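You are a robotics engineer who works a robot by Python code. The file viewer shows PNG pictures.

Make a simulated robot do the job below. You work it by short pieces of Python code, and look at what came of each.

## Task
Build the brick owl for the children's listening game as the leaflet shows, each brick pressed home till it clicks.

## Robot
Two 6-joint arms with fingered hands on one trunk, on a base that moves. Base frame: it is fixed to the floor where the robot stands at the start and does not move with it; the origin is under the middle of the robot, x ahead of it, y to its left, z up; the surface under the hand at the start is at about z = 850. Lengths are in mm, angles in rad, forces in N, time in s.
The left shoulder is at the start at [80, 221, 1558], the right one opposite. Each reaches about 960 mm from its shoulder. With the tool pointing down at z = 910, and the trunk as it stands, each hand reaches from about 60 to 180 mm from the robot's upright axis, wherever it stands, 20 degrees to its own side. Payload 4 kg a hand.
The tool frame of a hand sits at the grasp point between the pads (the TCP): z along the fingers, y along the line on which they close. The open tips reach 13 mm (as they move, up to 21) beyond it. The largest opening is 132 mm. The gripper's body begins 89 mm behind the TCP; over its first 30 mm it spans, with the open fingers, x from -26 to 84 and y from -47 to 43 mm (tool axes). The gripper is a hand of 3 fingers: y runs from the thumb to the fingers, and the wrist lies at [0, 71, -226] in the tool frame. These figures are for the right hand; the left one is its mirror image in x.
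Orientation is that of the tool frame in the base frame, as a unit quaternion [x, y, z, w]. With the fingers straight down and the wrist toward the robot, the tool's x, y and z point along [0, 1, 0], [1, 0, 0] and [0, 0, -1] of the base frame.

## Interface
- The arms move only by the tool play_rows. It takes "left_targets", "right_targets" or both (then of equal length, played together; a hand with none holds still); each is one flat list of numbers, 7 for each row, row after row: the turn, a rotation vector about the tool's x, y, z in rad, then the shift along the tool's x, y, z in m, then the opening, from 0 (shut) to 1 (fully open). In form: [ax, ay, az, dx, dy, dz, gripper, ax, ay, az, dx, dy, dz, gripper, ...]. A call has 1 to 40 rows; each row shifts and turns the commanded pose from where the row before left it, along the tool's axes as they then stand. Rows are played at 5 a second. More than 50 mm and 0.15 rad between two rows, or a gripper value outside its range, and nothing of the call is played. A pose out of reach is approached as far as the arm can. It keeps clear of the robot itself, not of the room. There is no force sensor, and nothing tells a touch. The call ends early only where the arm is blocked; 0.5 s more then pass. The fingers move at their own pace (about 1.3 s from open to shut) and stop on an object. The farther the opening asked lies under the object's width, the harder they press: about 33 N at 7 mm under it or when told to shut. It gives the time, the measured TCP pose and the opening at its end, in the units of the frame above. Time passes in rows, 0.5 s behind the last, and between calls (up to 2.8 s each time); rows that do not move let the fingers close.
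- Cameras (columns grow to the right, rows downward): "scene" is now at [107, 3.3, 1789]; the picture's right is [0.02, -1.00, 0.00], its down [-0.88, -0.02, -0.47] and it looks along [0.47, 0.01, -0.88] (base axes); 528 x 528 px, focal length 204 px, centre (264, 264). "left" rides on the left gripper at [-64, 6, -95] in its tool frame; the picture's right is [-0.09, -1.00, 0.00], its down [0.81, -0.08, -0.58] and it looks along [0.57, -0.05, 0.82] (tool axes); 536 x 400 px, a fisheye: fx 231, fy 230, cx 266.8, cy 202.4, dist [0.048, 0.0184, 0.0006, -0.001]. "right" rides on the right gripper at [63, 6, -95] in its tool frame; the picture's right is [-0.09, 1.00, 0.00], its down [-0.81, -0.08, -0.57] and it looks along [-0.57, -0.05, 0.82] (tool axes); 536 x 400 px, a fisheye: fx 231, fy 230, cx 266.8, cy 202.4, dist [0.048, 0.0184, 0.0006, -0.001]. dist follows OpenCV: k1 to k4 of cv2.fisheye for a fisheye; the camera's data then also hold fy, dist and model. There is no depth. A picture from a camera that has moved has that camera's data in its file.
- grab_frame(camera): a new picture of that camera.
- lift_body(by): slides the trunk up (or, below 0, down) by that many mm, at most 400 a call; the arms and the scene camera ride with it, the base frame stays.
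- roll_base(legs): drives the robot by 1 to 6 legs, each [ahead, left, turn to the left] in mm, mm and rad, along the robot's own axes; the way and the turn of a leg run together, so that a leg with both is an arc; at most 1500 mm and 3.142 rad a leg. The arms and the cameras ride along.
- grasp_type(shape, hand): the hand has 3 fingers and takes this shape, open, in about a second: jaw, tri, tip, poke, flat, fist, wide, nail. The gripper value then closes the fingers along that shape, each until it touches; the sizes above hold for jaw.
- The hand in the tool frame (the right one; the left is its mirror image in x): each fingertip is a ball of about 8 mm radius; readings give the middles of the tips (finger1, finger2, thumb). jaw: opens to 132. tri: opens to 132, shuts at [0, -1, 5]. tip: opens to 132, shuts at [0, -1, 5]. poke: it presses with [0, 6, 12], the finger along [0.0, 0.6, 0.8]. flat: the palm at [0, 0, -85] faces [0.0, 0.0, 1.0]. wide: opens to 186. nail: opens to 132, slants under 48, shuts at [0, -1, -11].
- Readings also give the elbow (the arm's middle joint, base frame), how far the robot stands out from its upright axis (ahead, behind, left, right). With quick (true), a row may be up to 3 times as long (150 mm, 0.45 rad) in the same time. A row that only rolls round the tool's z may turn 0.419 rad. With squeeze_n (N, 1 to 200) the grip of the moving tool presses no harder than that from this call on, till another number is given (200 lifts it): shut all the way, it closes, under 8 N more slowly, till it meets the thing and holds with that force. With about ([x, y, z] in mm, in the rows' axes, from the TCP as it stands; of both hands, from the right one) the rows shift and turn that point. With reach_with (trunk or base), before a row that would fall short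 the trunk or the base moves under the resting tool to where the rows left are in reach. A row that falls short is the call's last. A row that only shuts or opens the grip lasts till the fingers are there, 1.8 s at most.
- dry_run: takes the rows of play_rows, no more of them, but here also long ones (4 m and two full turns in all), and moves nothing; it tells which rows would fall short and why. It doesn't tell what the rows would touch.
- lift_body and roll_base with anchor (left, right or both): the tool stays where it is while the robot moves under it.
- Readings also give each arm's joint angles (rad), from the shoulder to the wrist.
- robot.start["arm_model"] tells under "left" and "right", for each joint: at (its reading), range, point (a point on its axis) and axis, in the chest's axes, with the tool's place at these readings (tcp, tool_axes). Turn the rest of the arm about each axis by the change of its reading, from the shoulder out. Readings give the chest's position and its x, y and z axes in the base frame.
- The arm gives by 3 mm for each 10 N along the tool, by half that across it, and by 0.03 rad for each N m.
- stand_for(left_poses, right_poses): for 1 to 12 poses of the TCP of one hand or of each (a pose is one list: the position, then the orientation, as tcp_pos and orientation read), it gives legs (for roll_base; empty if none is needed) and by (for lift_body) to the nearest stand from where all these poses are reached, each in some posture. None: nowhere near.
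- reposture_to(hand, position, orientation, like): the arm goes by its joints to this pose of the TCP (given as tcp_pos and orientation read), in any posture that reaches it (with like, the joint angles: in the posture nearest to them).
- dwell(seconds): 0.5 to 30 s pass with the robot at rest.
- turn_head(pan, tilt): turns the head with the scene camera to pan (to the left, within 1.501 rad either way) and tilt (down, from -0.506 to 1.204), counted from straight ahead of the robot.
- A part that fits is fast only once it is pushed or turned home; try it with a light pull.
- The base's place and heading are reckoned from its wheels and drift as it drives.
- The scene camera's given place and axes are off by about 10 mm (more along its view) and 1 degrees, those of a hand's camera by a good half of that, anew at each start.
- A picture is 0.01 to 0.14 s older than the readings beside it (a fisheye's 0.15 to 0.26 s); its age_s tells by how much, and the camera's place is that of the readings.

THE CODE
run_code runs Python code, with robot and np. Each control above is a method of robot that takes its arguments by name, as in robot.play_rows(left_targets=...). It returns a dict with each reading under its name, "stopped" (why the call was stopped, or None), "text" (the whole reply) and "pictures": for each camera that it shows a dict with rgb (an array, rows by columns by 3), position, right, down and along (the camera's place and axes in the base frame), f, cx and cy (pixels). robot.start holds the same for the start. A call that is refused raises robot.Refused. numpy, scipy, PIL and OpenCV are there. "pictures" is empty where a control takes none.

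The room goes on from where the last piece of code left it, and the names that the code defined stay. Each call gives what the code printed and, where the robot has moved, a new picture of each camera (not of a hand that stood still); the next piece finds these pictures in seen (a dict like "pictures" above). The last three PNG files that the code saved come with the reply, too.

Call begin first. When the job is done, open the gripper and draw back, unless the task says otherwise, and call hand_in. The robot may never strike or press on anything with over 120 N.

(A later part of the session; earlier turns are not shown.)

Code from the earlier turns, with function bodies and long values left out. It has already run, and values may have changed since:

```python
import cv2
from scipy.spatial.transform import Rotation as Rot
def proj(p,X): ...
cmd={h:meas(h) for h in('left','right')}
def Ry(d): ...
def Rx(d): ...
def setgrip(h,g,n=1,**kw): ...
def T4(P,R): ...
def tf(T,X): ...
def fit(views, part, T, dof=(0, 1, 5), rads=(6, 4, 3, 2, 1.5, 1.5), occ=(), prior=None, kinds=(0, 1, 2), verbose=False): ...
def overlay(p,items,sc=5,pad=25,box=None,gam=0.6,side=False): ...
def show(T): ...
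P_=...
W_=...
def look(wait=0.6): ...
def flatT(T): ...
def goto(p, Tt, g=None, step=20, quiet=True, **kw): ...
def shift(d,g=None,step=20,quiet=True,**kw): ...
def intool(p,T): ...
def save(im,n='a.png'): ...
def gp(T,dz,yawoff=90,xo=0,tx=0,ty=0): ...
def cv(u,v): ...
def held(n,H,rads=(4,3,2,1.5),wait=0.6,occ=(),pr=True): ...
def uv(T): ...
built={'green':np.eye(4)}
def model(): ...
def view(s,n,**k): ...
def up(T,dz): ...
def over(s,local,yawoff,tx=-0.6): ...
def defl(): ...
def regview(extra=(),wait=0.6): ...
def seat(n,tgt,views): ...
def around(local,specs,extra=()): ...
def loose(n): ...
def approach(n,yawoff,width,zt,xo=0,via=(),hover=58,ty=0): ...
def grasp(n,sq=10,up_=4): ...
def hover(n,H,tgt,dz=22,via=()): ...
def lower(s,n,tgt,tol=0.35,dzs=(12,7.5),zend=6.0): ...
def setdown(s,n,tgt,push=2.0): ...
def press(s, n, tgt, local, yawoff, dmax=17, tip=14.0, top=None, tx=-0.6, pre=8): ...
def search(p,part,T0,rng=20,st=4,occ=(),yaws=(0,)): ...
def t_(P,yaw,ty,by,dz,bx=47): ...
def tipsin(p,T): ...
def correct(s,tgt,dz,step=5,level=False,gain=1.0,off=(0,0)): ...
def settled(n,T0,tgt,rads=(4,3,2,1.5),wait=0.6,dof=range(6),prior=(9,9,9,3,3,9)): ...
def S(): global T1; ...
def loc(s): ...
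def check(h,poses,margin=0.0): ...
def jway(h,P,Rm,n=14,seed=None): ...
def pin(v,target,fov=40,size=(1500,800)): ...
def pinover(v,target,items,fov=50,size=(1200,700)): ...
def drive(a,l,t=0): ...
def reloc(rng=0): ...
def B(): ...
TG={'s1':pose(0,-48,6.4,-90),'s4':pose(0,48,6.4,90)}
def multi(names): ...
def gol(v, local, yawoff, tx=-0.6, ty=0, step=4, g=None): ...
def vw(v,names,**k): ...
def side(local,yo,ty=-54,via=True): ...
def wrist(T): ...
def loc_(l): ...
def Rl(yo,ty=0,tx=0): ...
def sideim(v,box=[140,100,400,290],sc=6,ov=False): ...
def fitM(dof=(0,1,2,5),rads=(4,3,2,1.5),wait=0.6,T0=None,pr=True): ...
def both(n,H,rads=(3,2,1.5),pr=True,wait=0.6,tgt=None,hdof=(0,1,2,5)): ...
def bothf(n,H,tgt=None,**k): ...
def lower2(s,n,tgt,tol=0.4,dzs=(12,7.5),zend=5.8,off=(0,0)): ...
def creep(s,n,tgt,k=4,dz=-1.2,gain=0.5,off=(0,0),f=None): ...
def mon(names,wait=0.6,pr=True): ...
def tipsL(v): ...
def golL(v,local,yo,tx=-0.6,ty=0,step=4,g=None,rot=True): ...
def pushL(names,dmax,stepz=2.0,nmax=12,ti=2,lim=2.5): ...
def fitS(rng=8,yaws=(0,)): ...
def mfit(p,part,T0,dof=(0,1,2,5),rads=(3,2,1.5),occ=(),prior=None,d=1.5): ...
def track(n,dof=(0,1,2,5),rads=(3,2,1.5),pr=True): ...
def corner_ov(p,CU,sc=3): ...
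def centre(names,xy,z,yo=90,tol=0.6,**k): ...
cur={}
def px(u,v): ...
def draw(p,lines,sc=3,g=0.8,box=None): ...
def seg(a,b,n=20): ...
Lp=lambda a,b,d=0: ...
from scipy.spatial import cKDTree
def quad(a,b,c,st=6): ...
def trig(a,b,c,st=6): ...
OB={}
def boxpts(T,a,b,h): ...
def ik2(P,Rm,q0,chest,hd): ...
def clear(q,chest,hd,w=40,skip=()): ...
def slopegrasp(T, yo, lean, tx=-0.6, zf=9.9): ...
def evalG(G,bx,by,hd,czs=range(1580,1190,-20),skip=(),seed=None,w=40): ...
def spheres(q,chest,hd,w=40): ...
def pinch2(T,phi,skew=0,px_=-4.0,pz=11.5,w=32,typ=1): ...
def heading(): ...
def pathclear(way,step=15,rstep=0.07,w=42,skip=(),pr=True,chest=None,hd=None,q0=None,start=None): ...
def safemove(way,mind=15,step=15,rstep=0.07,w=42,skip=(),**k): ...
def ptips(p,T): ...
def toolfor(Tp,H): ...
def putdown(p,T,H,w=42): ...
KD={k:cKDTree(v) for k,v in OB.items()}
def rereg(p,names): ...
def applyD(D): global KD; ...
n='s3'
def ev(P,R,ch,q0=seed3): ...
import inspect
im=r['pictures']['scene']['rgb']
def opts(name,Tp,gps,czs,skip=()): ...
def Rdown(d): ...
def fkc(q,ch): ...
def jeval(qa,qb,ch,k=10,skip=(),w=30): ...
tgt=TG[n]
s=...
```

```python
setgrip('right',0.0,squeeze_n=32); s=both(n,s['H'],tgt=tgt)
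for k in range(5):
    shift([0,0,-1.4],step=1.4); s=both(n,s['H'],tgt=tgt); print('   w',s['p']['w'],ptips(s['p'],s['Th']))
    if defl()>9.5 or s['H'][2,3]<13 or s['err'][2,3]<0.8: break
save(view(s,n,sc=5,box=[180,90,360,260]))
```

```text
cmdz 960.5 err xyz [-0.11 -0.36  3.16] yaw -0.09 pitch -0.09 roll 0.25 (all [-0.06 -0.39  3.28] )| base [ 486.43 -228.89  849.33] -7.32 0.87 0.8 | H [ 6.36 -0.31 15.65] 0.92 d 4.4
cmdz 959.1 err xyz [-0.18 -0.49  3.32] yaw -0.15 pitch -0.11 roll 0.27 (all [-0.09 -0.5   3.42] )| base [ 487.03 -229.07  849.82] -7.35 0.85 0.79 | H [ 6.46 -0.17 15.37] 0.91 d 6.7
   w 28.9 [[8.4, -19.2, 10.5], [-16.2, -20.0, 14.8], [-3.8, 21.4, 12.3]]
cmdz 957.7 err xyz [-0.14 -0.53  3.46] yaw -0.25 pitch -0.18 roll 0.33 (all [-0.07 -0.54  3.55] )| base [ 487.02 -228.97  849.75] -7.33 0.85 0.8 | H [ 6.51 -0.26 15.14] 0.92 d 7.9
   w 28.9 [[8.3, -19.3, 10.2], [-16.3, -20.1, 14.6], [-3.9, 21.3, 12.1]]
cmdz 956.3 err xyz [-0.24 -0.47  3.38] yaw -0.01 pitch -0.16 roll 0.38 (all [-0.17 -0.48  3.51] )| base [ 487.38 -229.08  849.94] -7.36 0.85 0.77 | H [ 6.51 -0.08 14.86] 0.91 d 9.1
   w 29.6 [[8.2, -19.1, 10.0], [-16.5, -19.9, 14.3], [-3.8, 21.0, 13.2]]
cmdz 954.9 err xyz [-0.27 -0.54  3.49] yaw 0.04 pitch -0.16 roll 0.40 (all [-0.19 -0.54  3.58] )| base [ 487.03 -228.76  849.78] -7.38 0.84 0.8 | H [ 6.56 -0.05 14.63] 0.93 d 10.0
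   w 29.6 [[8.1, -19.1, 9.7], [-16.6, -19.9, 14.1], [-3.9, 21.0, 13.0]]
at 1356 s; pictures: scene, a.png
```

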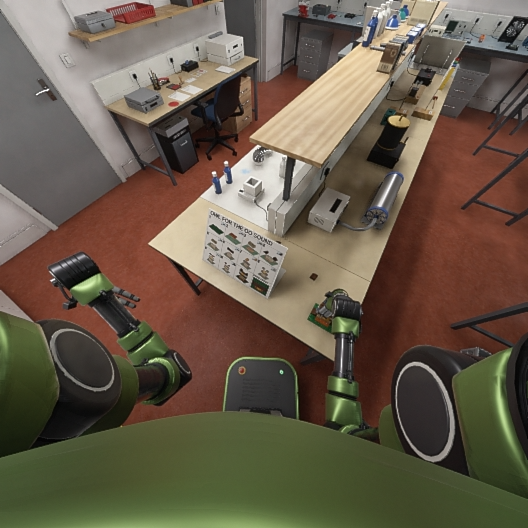

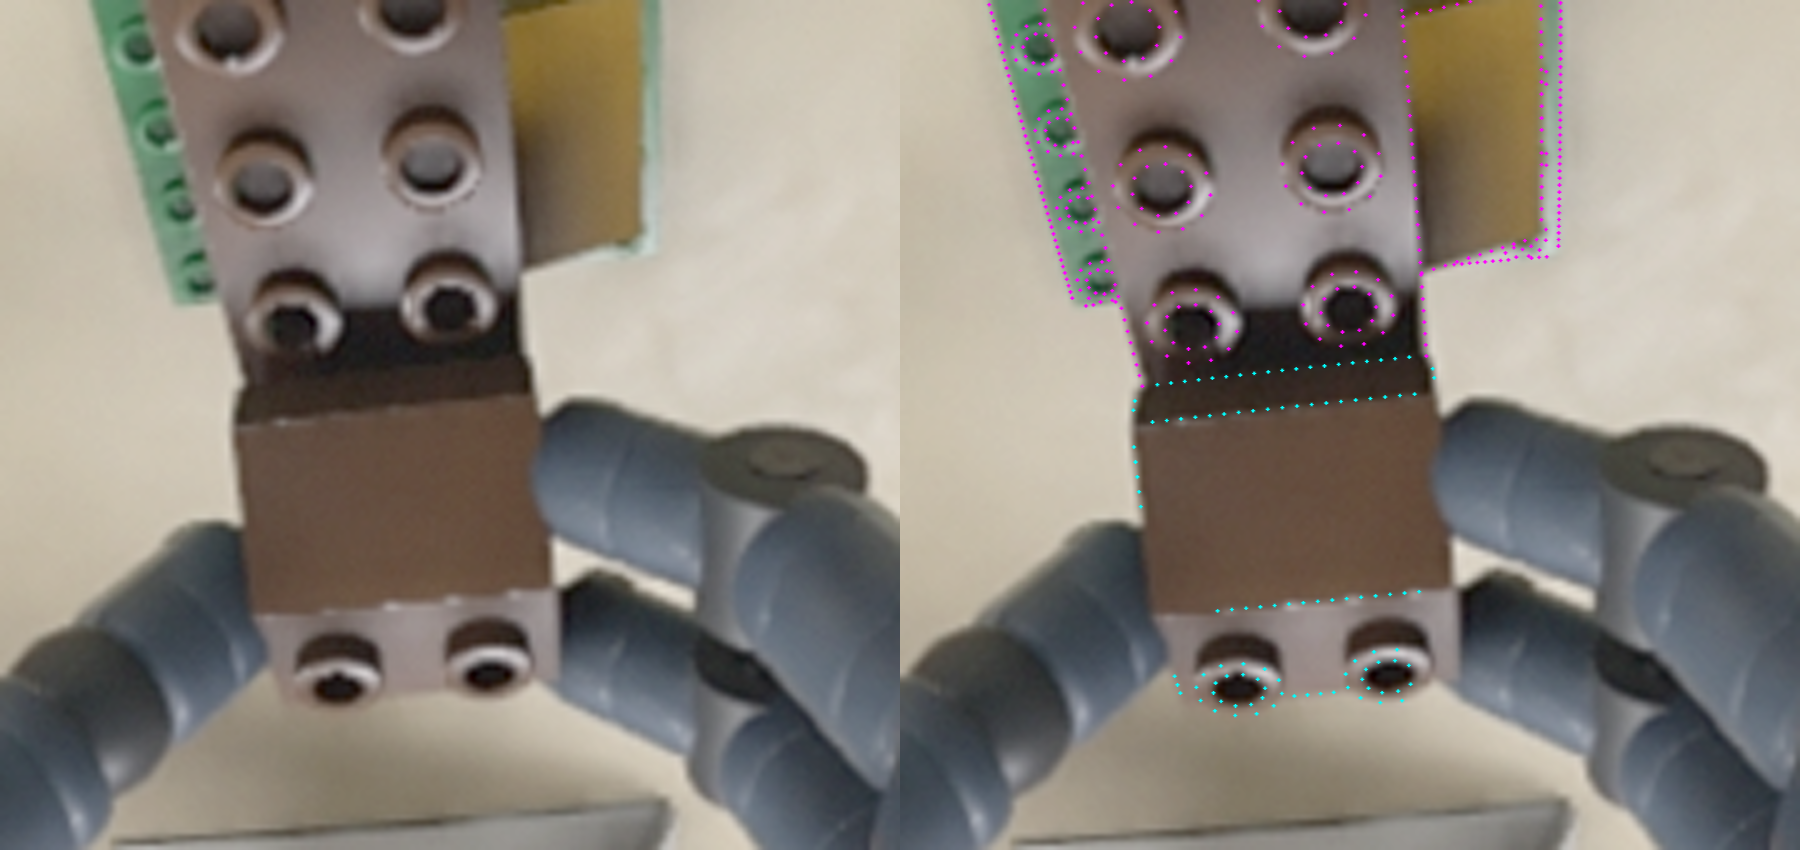

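```python
shift([0,0,defl()-1.5],step=0.9); s=both(n,s['H'],tgt=tgt)
setgrip('right',0.0,squeeze_n=8); s=both(n,s['H'],tgt=tgt)
setgrip('right',46/132,n=4,squeeze_n=200)
cur[n]=up(TG[n],3.0); v=mon([n])
shift([0,0,8],step=2); v=mon([n])
shift([0,0,25],step=5); v=mon([n])
save(vw(v,[n],side=True))
```

```text
cmdz 963.4 err xyz [-0.41 -0.59  3.42] yaw 0.45 pitch 0.07 roll 0.18 (all [-0.37 -0.63  3.62] )| base [ 487.15 -228.39  849.14] -7.34 0.85 0.78 | H [ 6.67  0.04 15.45] 0.95 d 2.0
cmdz 963.4 err xyz [-0.13 -0.44  3.29] yaw -0.22 pitch 0.01 roll 0.18 (all [-0.09 -0.47  3.49] )| base [ 487.17 -228.48  849.28] -7.34 0.85 0.79 | H [ 6.62 -0.39 15.98] 0.92 d 2.5
d 0.0 tcp [ -0.24  34.56 113.39] w 46.2 base [ 487.46 -229.1 ] 0.86  | s3 -x 3.49 +x 3.03 -y 2.80 +y 3.72 (0.84)
d -0.5 tcp [ -0.1   34.68 121.46] w 46.2 base [ 486.72 -228.95] 0.84  | s3 -x 3.42 +x 2.93 -y 2.80 +y 3.55 (0.85)
d 0.0 tcp [  0.02  34.2  147.22] w 46.2 base [ 486.8  -228.93] 0.84  | s3 -x 2.99 +x 2.59 -y 2.38 +y 3.20 (0.84)
at 1366 s; pictures: scene, right, a.png
```

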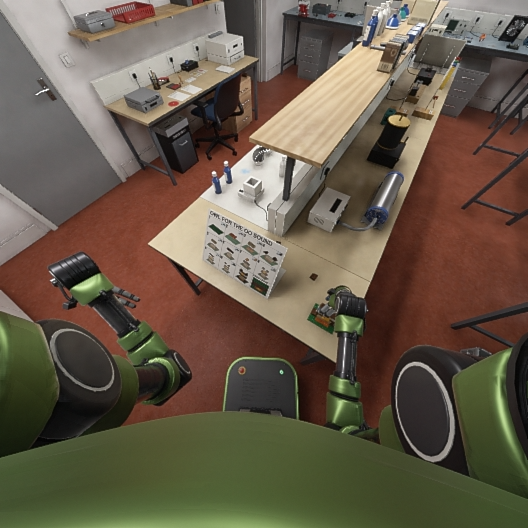

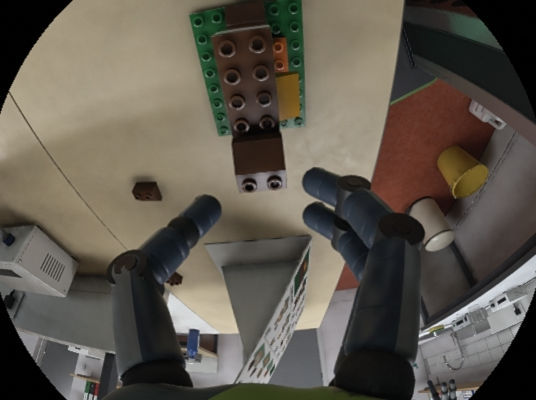

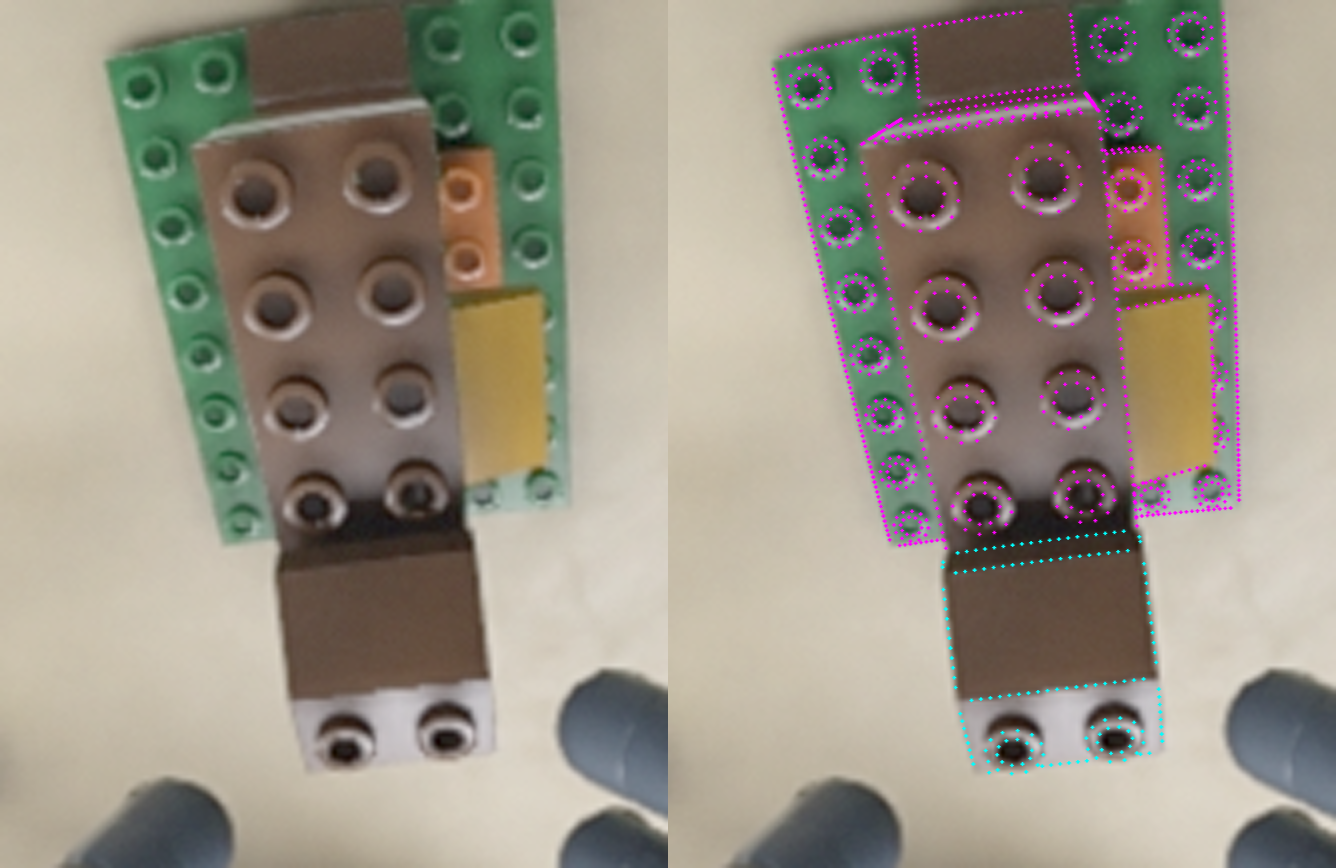

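```python
shift([0,0,45],step=15)
p=look()
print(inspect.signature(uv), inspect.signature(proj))
X=OB['board']; print(X.min(0),X.max(0))
try:
    U=uv(p,X[::3])
except Exception as e:
    print(e); U=uv(X[::3],p)
U=np.array(U[0] if isinstance(U,tuple) else U)
im=cv2.resize(p['rgb'],None,fx=3,fy=3,interpolation=cv2.INTER_CUBIC).copy()
for u in U:
    if np.all(np.isfinite(u)) and abs(u).max()<2000: cv2.circle(im,(int(u[0]*3+1),int(u[1]*3+1)),1,(255,0,255),-1)
save(im)
```

```text
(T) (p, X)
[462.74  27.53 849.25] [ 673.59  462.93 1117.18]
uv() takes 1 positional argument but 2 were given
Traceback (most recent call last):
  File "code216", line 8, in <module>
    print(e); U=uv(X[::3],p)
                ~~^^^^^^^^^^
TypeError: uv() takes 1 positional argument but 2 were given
at 1367 s; pictures: scene, right
```

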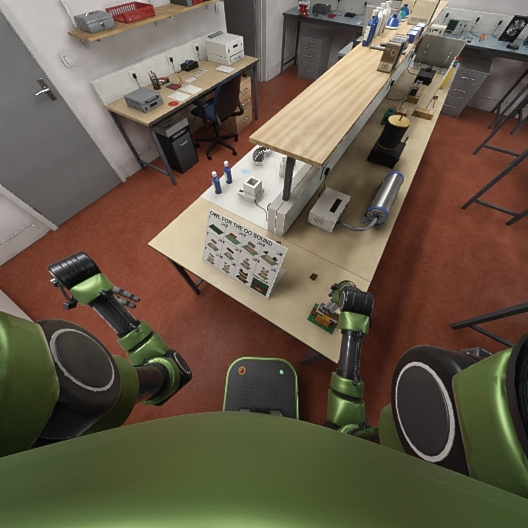

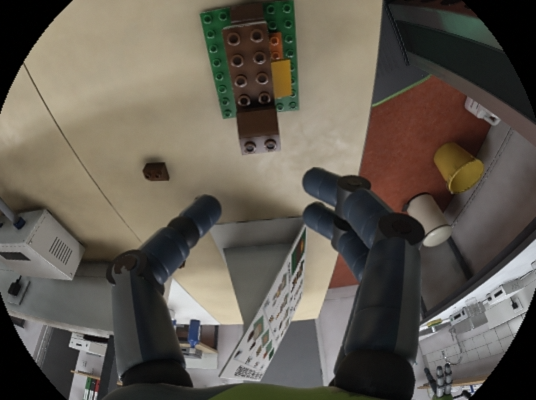

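```python
U=proj(p,X[::3]); U=np.array(U[0] if isinstance(U,tuple) else U)
im=cv2.resize(p['rgb'],None,fx=3,fy=3,interpolation=cv2.INTER_CUBIC).copy()
for u in U:
    if np.all(np.isfinite(u)) and abs(u).max()<2000: cv2.circle(im,(int(u[0]*3+1),int(u[1]*3+1)),1,(255,0,255),-1)
save(im[550:,450:1150])
# add the left ear to the owl obstacle
ear=tf(W_['green'],np.array([[x,y,z] for x in (-16,-8,0,8,16) for y in (16,24,32,40,48) for z in (100,110,122)],float))
OB['owl']=np.r_[OB['owl'],ear]; KD['owl']=cKDTree(OB['owl'])
n='s2'; GP=(18.7,90,0.8,-0.6,12); G=gp(W_[n],*GP)
pathclear([([600,-190,1040],Rdown(168)@Ry(0)),(G[:3,3]+[10,-30,80],G[:3,:3]),(G[:3,3]+[0,0,32],G[:3,:3]),(G[:3,3],G[:3,:3])],w=46,skip=('s2',))
```

```text
ik 0.0 q4min 0.84 q6 -1.26..-0.94 q7 -2.69..-2.09 [((24, 'wrist', [673.0, -120.0, 900.0]), 'board'), ((52, 'fingers', [506.0, -194.0, 1041.0]), 'owl'), ((120, 'wrist', [673.0, -120.0, 868.0]), 'ribs'), ((197, 'wrist', [683.0, -150.0, 948.0]), 'shelf')]
at 1367 s; pictures: a.png
```

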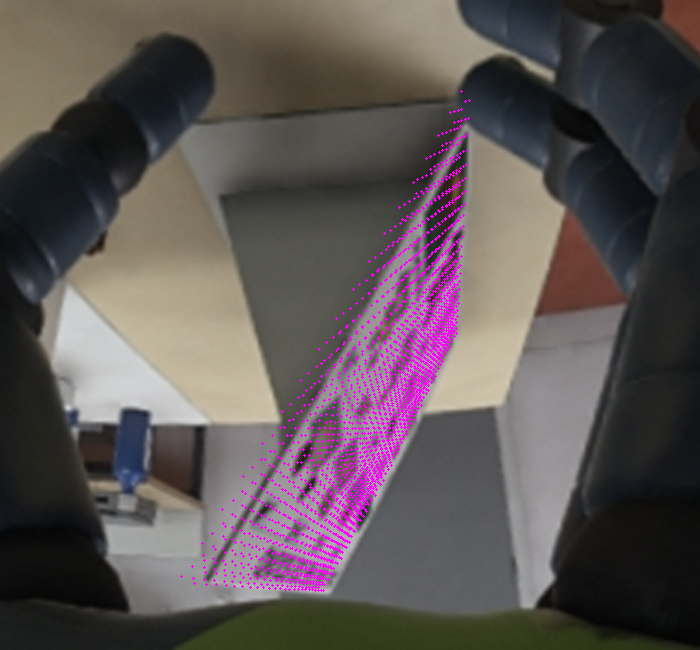

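```python
safemove([([600,-190,1050],Rdown(168)@Ry(0)),(G[:3,3]+[10,-25,75],G[:3,:3])],w=46,skip=('s2',),mind=20,step=20)
p=look(); T,inl=search(p,P_[n],W_[n],rng=8,yaws=(-3,0,3)); print(show(T),inl); W_[n]=flatT(T)
G=gp(W_[n],*GP)
safemove([(G[:3,3]+[0,0,30],G[:3,:3])],w=46,skip=('s2',),mind=20,step=8)
p,T=track(n,rads=(5,3,2,1.5))
save(overlay(p,[(P_[n],T)],side=True,sc=4))
```

```text
ik 0.0 q4min 1.21 q6 -1.28..-1.12 q7 -2.69..-2.35 [((53, 'fingers', [510.0, -194.0, 1043.0]), 'owl'), ((60, 'wrist', [683.0, -145.0, 943.0]), 'board'), ((164, 'wrist', [683.0, -145.0, 943.0]), 'ribs'), ((198, 'wrist', [683.0, -145.0, 943.0]), 'shelf')]
right t 1370.7 pos [ 682.6 -144.4  941.3] err [-0.66  0.2  -2.04] rot err(deg) [0.24 0.28 0.1 ] w 46.2
xyz [ 672.66 -118.23  847.81] yaw 74.55 pitch 0.00 roll 0.00 0.88
ik 0.0 q4min 1.00 q6 -1.10..-1.02 q7 -2.32..-2.18 [((23, 'wrist', [672.0, -119.0, 897.0]), 'board'), ((96, 'fingers', [672.0, -119.0, 897.0]), 'owl'), ((124, 'wrist', [672.0, -119.0, 897.0]), 'ribs'), ((202, 'wrist', [682.0, -141.0, 937.0]), 'shelf')]
right t 1373.1 pos [ 671.2 -118.2  896.9] err [-1.25  0.8   0.39] rot err(deg) [0.14 0.09 0.33] w 46.2
s2 cmd z 896.5 xyz [ 672.22 -119.2   849.42] yaw 74.35 pitch 0.00 roll 0.00 in tool [-9.59 -1.32 46.36] 0.195 0.81 178 w 46.2 d 0.4
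at 1374 s; pictures: scene, right, a.png
```

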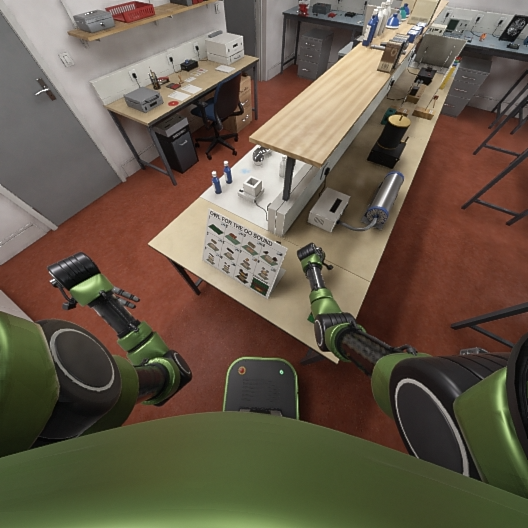

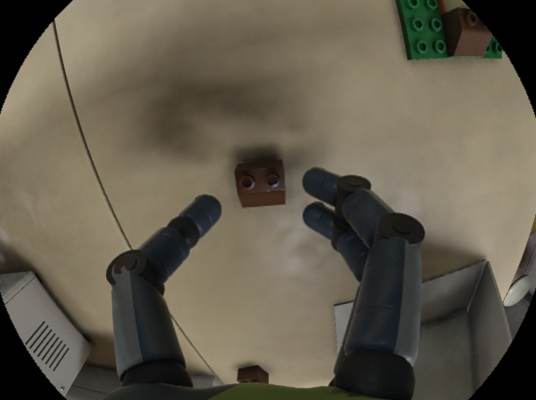

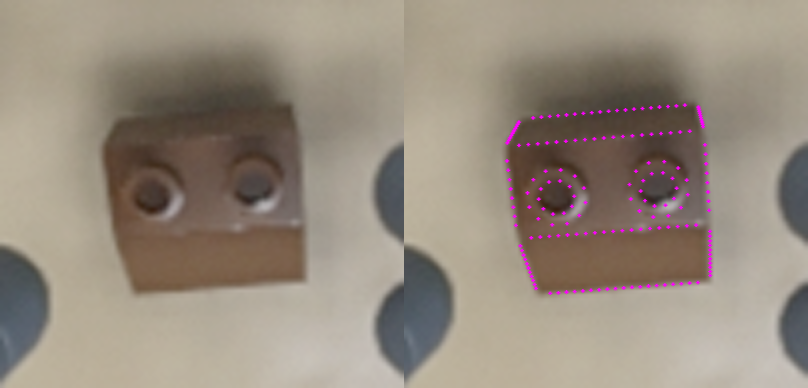

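```python
GP=(18.3,90,0.0,-0.6,12)
goto(p,up(gp(T,*GP),14),step=6); p,T=track(n)
goto(p,up(gp(T,*GP),3),step=4); p,T=track(n)
goto(p,gp(T,*GP),step=2); p,T=track(n); print(ptips(p,T))
save(overlay(p,[(P_[n],T)],side=True,sc=4))
```

```text
s2 cmd z 881.5 xyz [ 672.46 -119.65  849.73] yaw 74.51 pitch 0.00 roll 0.00 in tool [-7.66 -0.69 32.18] 0.179 0.87 178 w 46.2 d 1.1
s2 cmd z 869.7 xyz [ 671.97 -119.8   849.14] yaw 74.83 pitch 0.00 roll 0.00 in tool [-4.23  0.49 20.43] 0.181 0.87 178 w 46.2 d -0.9
s2 cmd z 867.1 xyz [ 672.07 -118.72  849.16] yaw 74.79 pitch 0.00 roll 0.00 in tool [-3.73  0.32 17.79] 0.189 0.88 178 w 46.4 d -0.1
[[-13.0, 30.0, 16.4], [10.7, 28.8, 11.1], [-1.0, -32.5, 13.8]]
at 1378 s; pictures: scene, right, a.png
```

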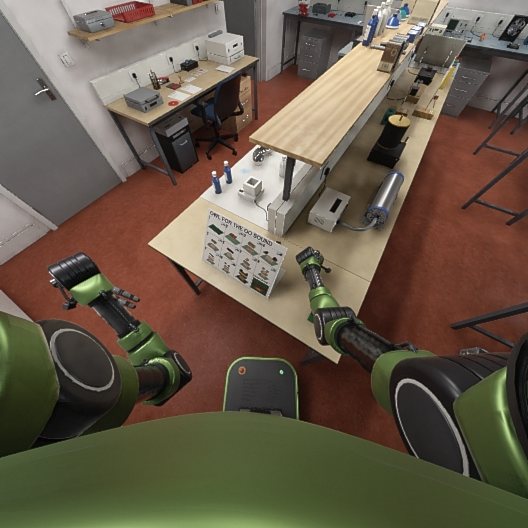

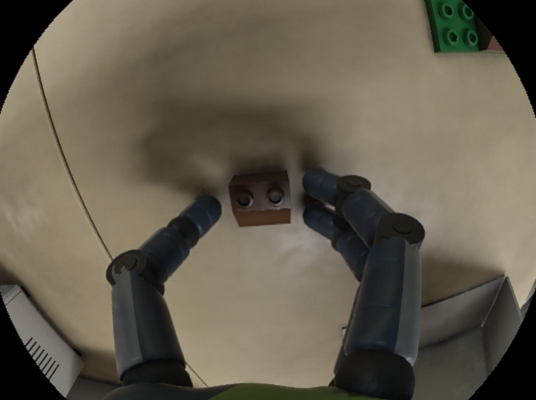

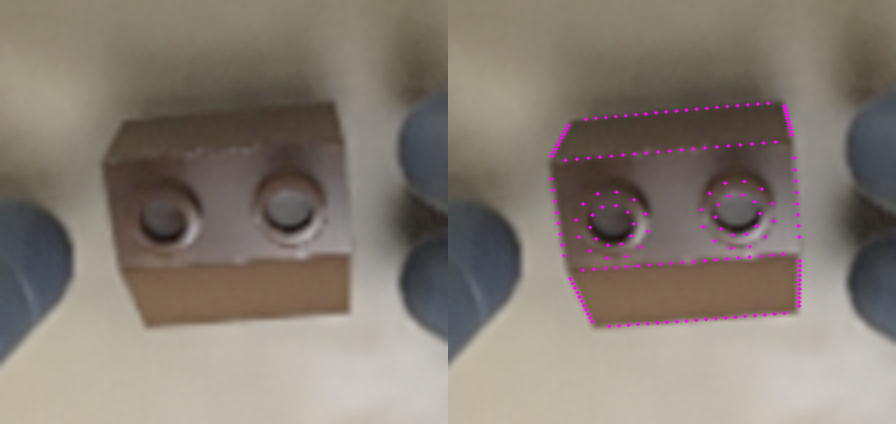

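```python
shift(T[:3,:3]@np.array([-1.3,0.5,0.3]),step=2); p,T=track(n); print(ptips(p,T))
p,T,H=grasp(n,sq=10); print(ptips(p,T))
save(overlay(p,[(P_[n],T)],side=True,sc=4))
```

```text
s2 cmd z 867.4 xyz [ 672.85 -118.5   849.82] yaw 74.49 pitch 0.00 roll 0.00 in tool [-4.92 -0.16 18.07] 0.158 0.92 178 w 46.4 d 0.9
[[-14.3, 30.4, 16.9], [9.4, 29.3, 11.6], [-2.0, -32.1, 14.3]]
s2 cmd z 867.4 xyz [ 673.45 -118.92  851.23] yaw 73.59 pitch 0.00 roll 0.00 in tool [-4.38 -0.83 16.73] 0.213 0.8 131 w 30.1 d 0.9
t 1382.9 xyz [ 672.78 -119.55  853.66] yaw 74.11 pitch -0.97 roll -0.42 in tool [-4.63 -1.   16.79] 0.157 0.86 w 30.1
[[-14.0, 21.8, 16.1], [9.5, 20.8, 10.2], [-0.6, -22.2, 14.0]]
at 1383 s; pictures: scene, right, a.png
```

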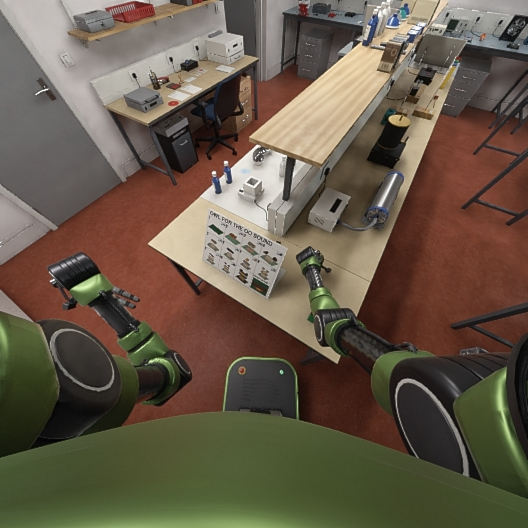

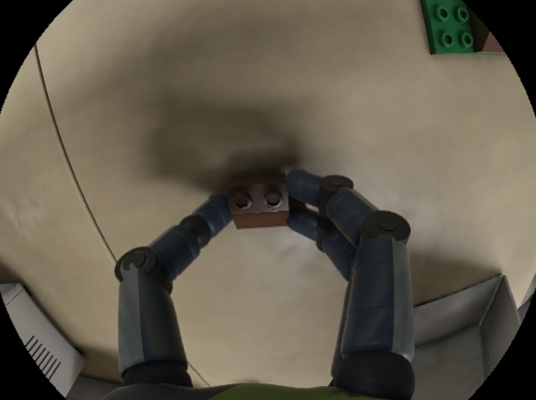

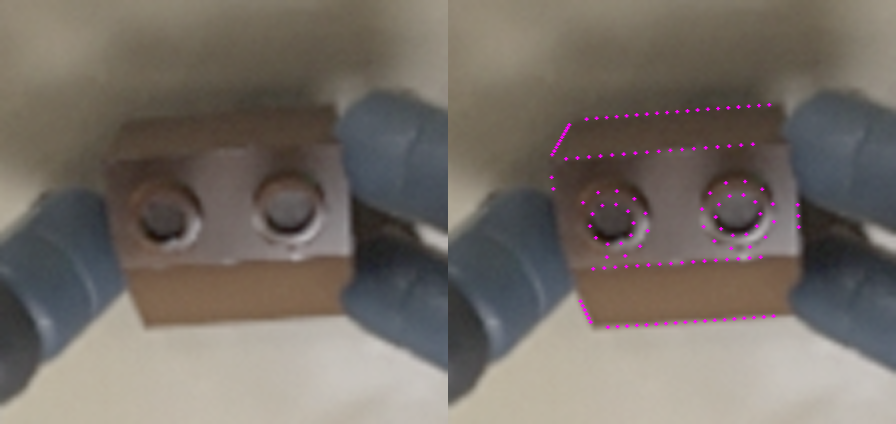

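```python
shift([3,-8,25],step=6); p,T,H=held(n,H)
OB.pop('s2',None); KD.pop('s2',None)
tgt=TG[n]; Tt=W_['green']@up(tgt,75)@np.linalg.inv(H)
Pc,Rc=cmd['right']
safemove([(Pc+[5,-25,60],Rc),([620,-240,1040],Tt[:3,:3]),(Tt[:3,3],Tt[:3,:3])],w=30,mind=20,step=20,rstep=0.09)
p,T,H=held(n,H); print(ptips(p,T))
built_backup=dict(built)
Tb,inl=search(p,model(),W_['green'],rng=8,yaws=(0,)); print(show(Tb),inl)
save(overlay(p,[(P_[n],T),(model(),Tb)],side=True,sc=4))
```

```text
t 1385.0 xyz [ 675.75 -127.01  878.4 ] yaw 73.87 pitch -1.16 roll -0.54 in tool [-5.17 -1.19 17.48] 0.192 0.86 w 30.1
ik 0.0 q4min 1.09 q6 -1.28..-1.04 q7 -2.85..-2.26 [((40, 'wrist', [676.0, -134.0, 911.0]), 'board'), ((49, 'fingers', [521.0, -255.0, 1039.0]), 'owl'), ((143, 'wrist', [676.0, -134.0, 911.0]), 'ribs'), ((196, 'wrist', [680.0, -153.0, 956.0]), 'shelf')]
right t 1389.2 pos [ 480.9 -260.4 1039.3] err [-0.86  1.28  0.53] rot err(deg) [ 0.14  0.24 -0.08] w 29.9
t 1389.8 xyz [ 482.11 -260.61 1022.48] yaw 82.71 pitch 0.49 roll 0.96 in tool [-4.84 -1.02 17.01] 0.234 0.83 w 29.9
[[-13.5, 21.4, 16.3], [9.3, 20.9, 10.3], [-0.8, -22.1, 14.5]]
xyz [ 487.31 -228.64  847.4 ] yaw -6.88 pitch 0.00 roll 0.00 0.58
at 1390 s; pictures: scene, right, a.png
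```

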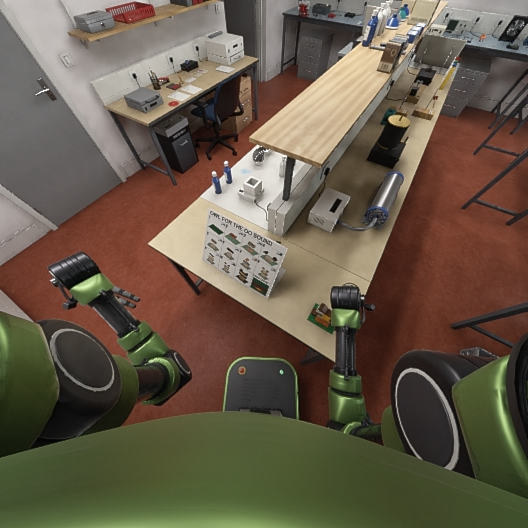

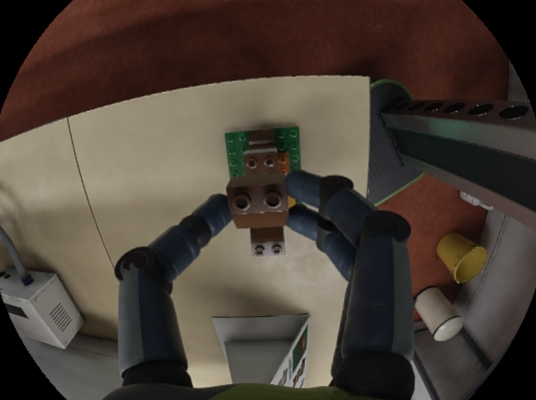

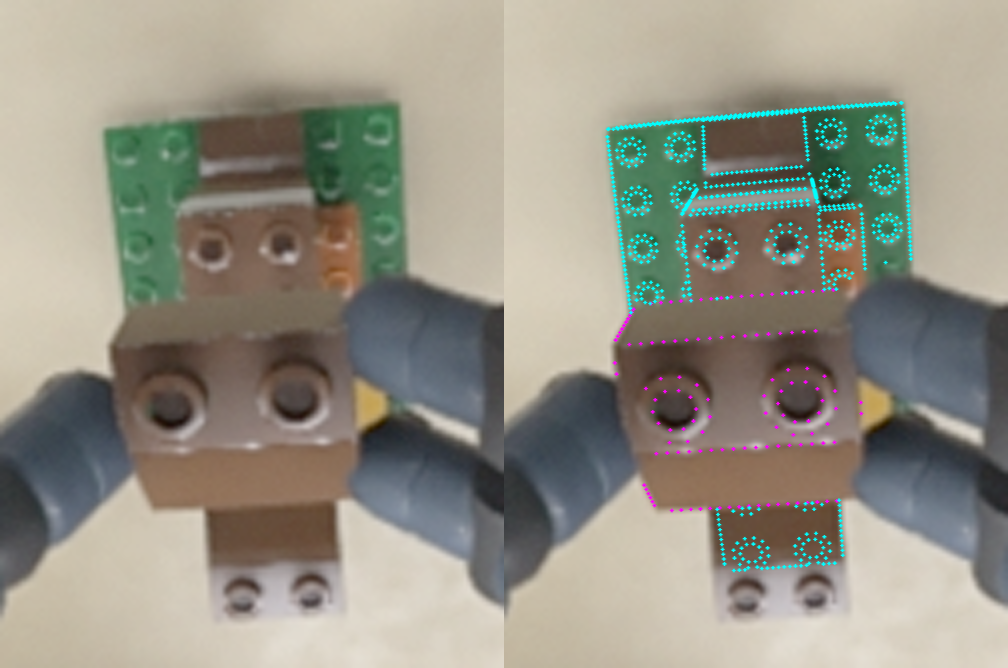

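```python
built['s3']=up(TG['s3'],2.8)
Rn=(Rdown(90)@Rx(-0.6)@Ry(12)).T
dR=Rot.from_matrix(Rn.T@H[:3,:3]).as_rotvec(); print(np.degrees(dR))
H0=T4(H[:3,3],Rn@Rot.from_rotvec(dR*[0.5,0.5,1]).as_matrix())
T,i=fit([p],P_[n],p['tool']@H0,dof=(0,1,2,5),rads=(2,1.5)); H=intool(p,T); print(H[:3,3],i['inl'],i['med'])
s=hover(n,H,tgt,dz=48); s=hover(n,s['H'],tgt,dz=22)
save(view(s,n,sc=5,box=[180,90,360,290]))
```

```text
[ 0.31 -0.36 -0.86]
[-4.85 -1.09 17.13] 0.83 0.22
cmdz 1011.3 err xyz [-2.08 -0.93 49.49] yaw 0.03 pitch -0.17 roll -0.24 (all [-2.07 -0.96 49.45] )| base [ 487.17 -228.47  849.21] -6.97 0.78 0.69 | H [-4.48 -1.06 16.43] 0.81 d 0.2
cmdz 984.2 err xyz [-0.93  0.35 19.95] yaw -0.49 pitch -0.13 roll -0.07 (all [-0.6   0.3  19.93] )| base [ 487.32 -228.13  850.33] -7.16 0.75 0.69 | H [-4.52 -1.12 16.74] 0.92 d -0.7
at 1393 s; pictures: scene, right, a.png
```

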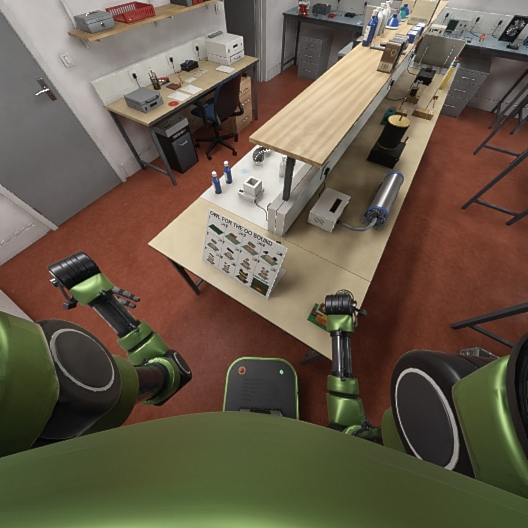

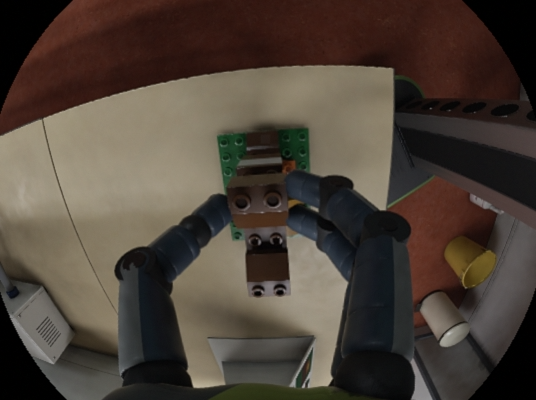

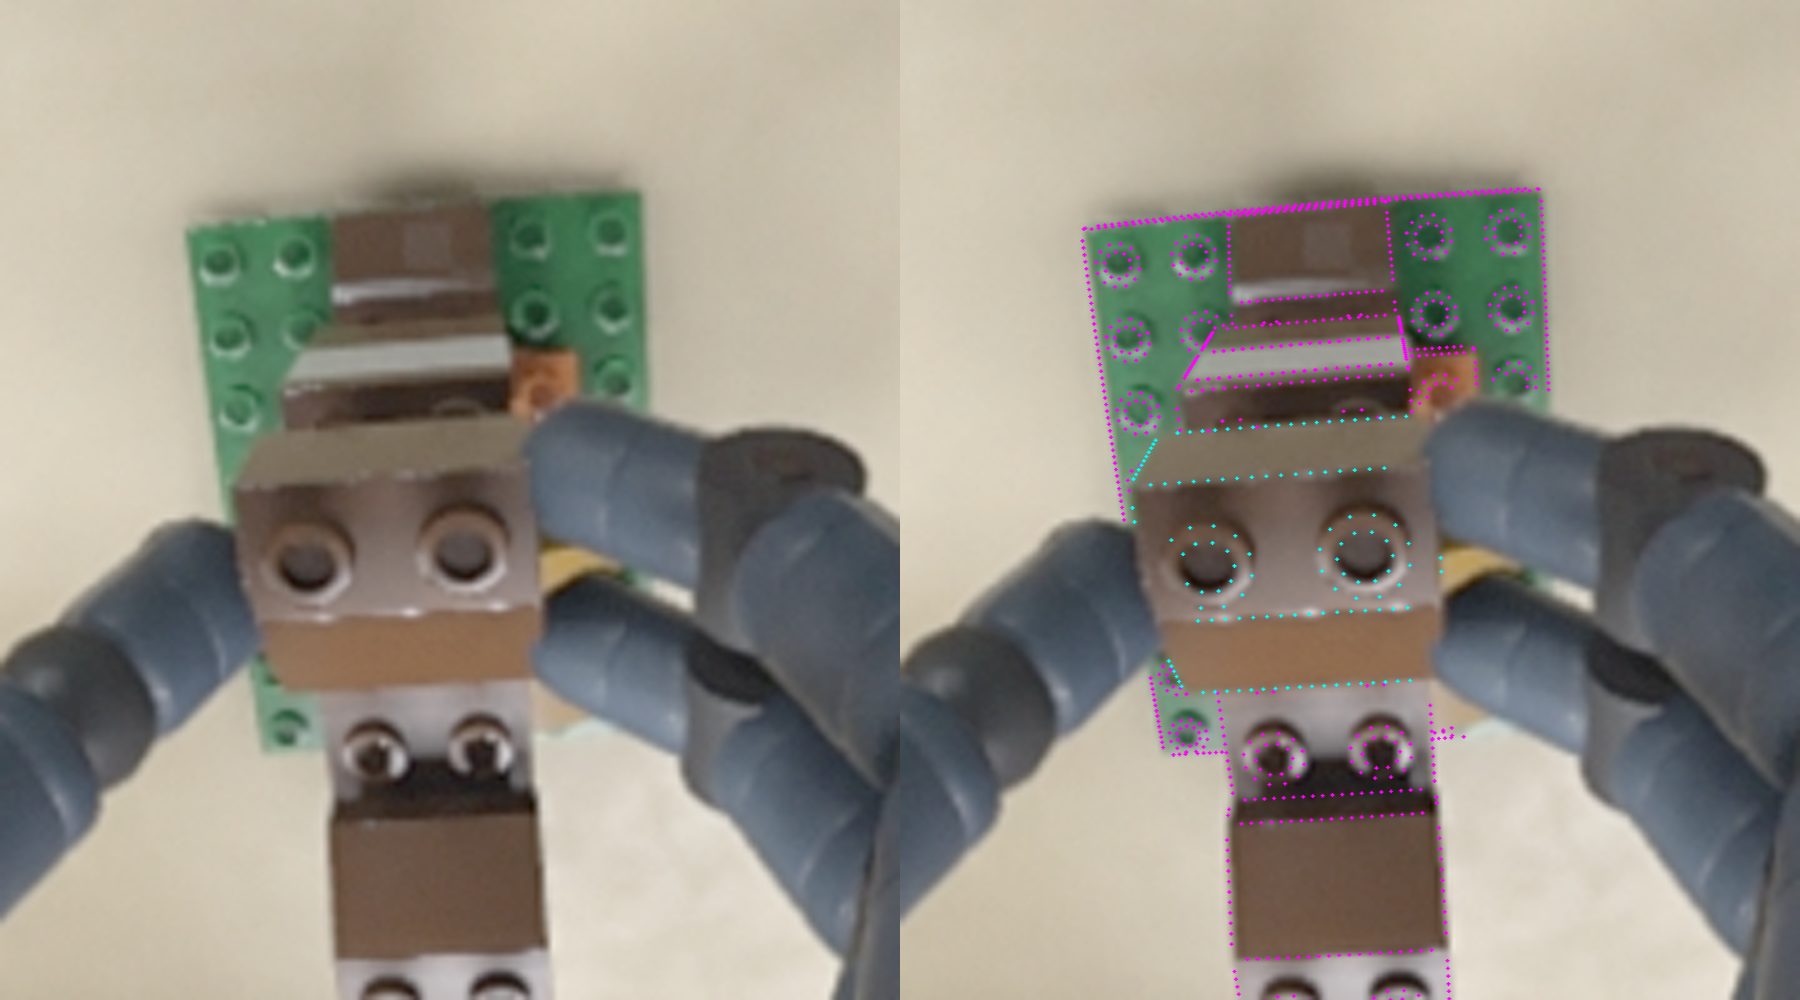

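```python
s=lower2(s,n,tgt)
save(view(s,n,sc=5,box=[180,90,360,290]))
```

```text
cmdz 976.3 err xyz [ 0.2  -1.07 13.44] yaw 0.39 pitch -0.08 roll -0.22 (all [ 0.28 -1.13 13.48] )| base [ 486.88 -229.22  850.02] -7.24 0.76 0.76 | H [-4.52 -1.05 16.74] 0.86 d 0.5
cmdz 970.3 err xyz [0.38 0.1  7.13] yaw 0.45 pitch -0.14 roll -0.22 (all [0.56 0.05 7.2 ] )| base [ 487.02 -229.08  849.1 ] -7.22 0.8 0.78 | H [-4.48 -1.07 16.75] 0.86 d -0.7
cmdz 969.0 err xyz [0.56 0.03 5.48] yaw -0.08 pitch 0.16 roll 0.15 (all [0.62 0.01 5.39] )| base [ 486.27 -228.71  850.3 ] -7.22 0.78 0.79 | H [-4.5  -1.19 16.74] 0.88 d 1.0
cmdz 969.3 err xyz [-0.58  0.02  5.71] yaw 0.03 pitch 0.19 roll 0.15 (all [-0.56 -0.1   6.06] )| base [ 487.24 -229.36  849.1 ] -7.15 0.79 0.8 | H [-4.51 -1.06 16.74] 0.84 d -0.8
cmdz 969.4 err xyz [ 0.52 -0.03  5.7 ] yaw -0.02 pitch 0.17 roll 0.14 (all [ 0.62 -0.06  5.65] )| base [ 486.51 -229.4   850.55] -7.17 0.8 0.78 | H [-4.55 -1.06 16.74] 0.89 d 0.2
cmdz 969.5 err xyz [-0.59 -0.15  6.29] yaw -0.15 pitch 0.19 roll 0.12 (all [-0.54 -0.22  6.44] )| base [ 486.1  -228.75  850.3 ] -7.20 0.79 0.81 | H [-4.52 -1.01 16.74] 0.86 d 0.9
cmdz 969.0 err xyz [-0.54 -0.12  6.22] yaw -0.22 pitch 0.22 roll 0.14 (all [-0.44 -0.19  6.38] )| base [ 486.07 -228.78  850.35] -7.19 0.79 0.81 | H [-4.52 -1.04 16.74] 0.86 d 1.4
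cmdz 968.6 err xyz [0.39 0.27 5.76] yaw 0.05 pitch 0.15 roll 0.17 (all [0.57 0.25 5.64] )| base [ 486.85 -228.28  849.05] -7.18 0.77 0.78 | H [-4.51 -1.03 16.74] 0.86 d -0.3
at 1402 s; pictures: scene, right, a.png
```

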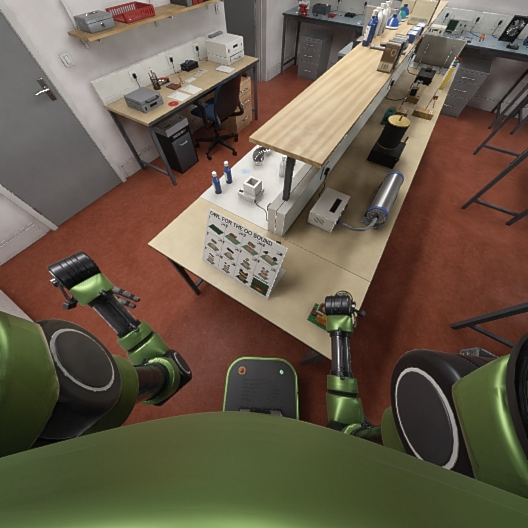

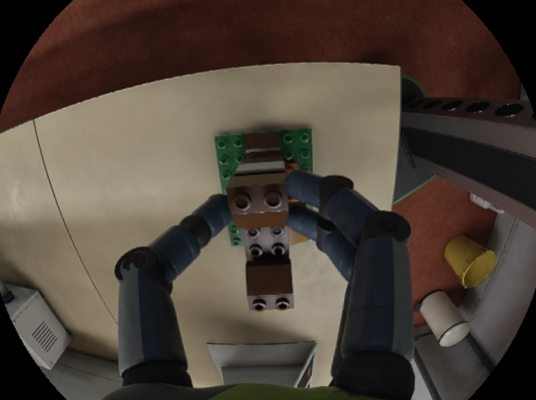

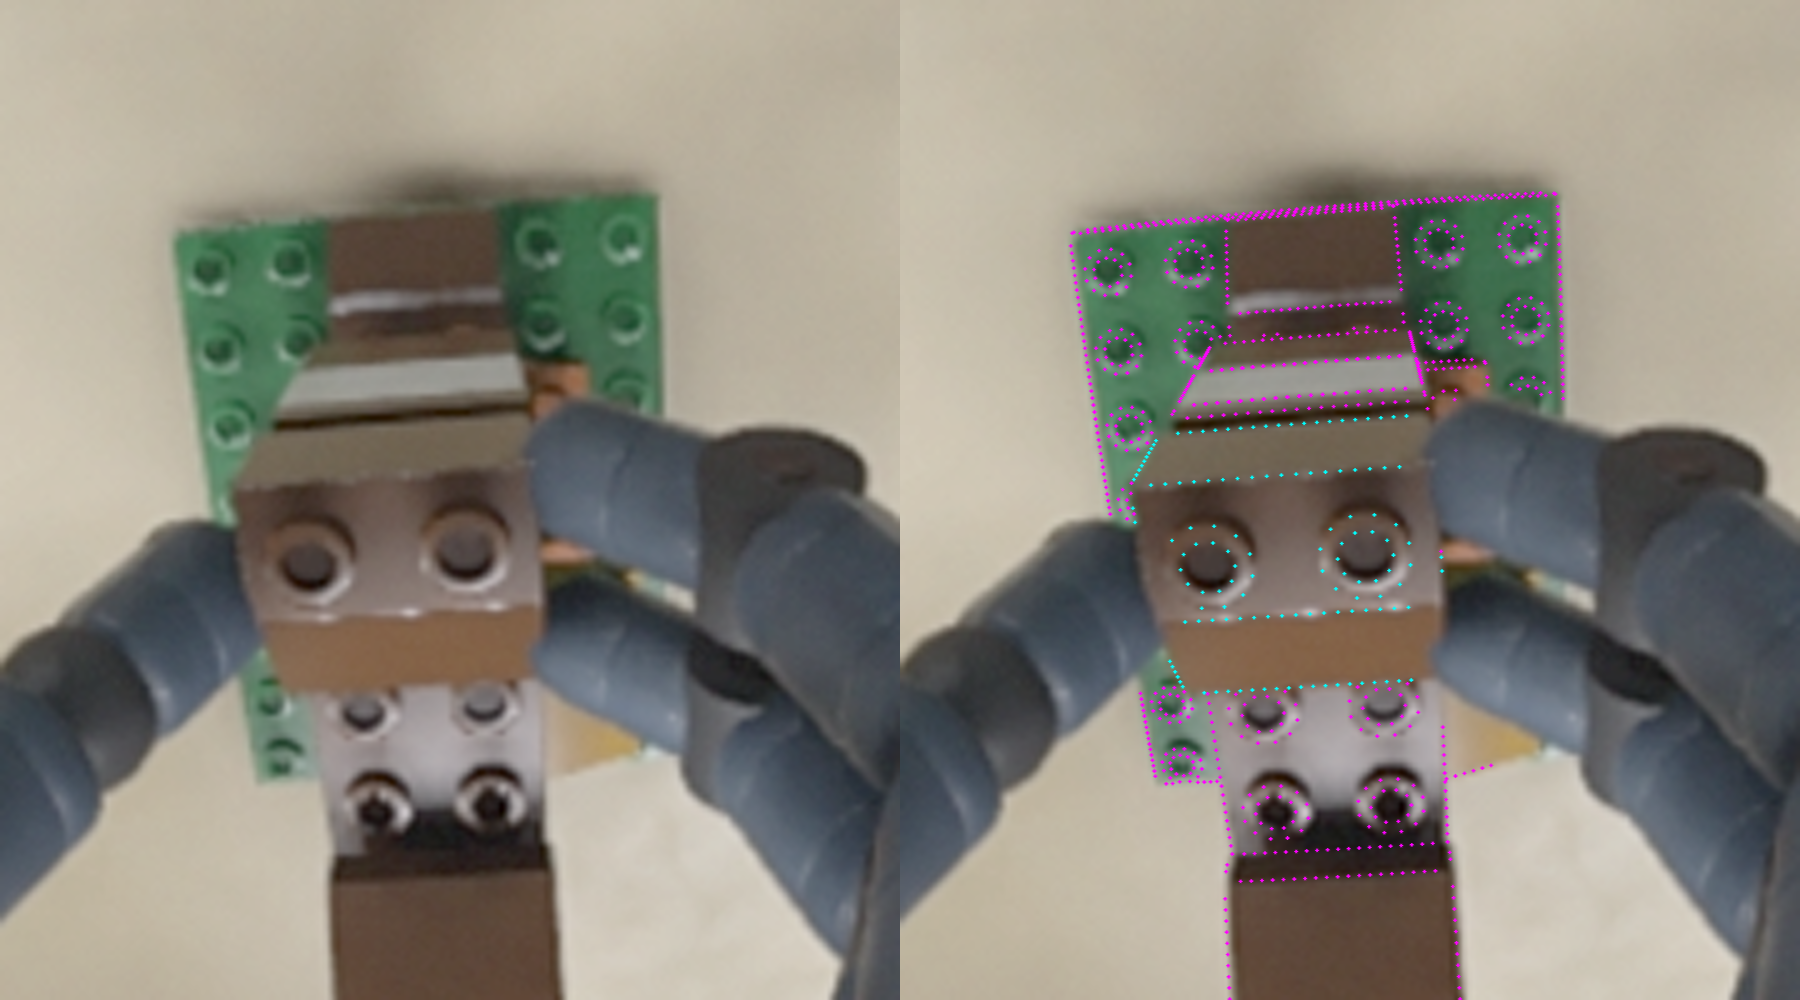

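```python
s=creep(s,n,tgt,k=4,dz=-1.2)
save(view(s,n,sc=5,box=[180,90,360,290]))
```

```text
cmdz 967.4 err xyz [0.26 0.68 4.21] yaw 0.01 pitch 0.15 roll 0.13 (all [0.33 0.63 4.22] )| base [ 487.59 -229.12  850.06] -7.13 0.78 0.81 | H [-4.52 -1.01 16.74] 0.86 d 0.2
cmdz 966.2 err xyz [-0.14  0.42  2.97] yaw -0.31 pitch 0.14 roll 0.14 (all [-0.05  0.34  3.14] )| base [ 487.14 -229.11  850.35] -6.96 0.81 0.82 | H [-4.58 -1.   16.73] 0.89 d 0.7
cmdz 965.0 err xyz [-0.2   0.3   2.83] yaw 0.13 pitch 0.10 roll 0.14 (all [-0.14  0.29  2.71] )| base [ 487.17 -229.09  850.34] -6.94 0.79 0.74 | H [-4.76 -0.84 16.69] 0.9 d 1.5
cmdz 963.8 err xyz [-0.16  0.27  2.51] yaw -0.04 pitch 0.10 roll 0.17 (all [-0.11  0.27  2.36] )| base [ 488.11 -229.12  849.99] -7.06 0.77 0.79 | H [-4.84 -0.74 16.67] 0.83 d 2.4
at 1407 s; pictures: scene, right, a.png
```

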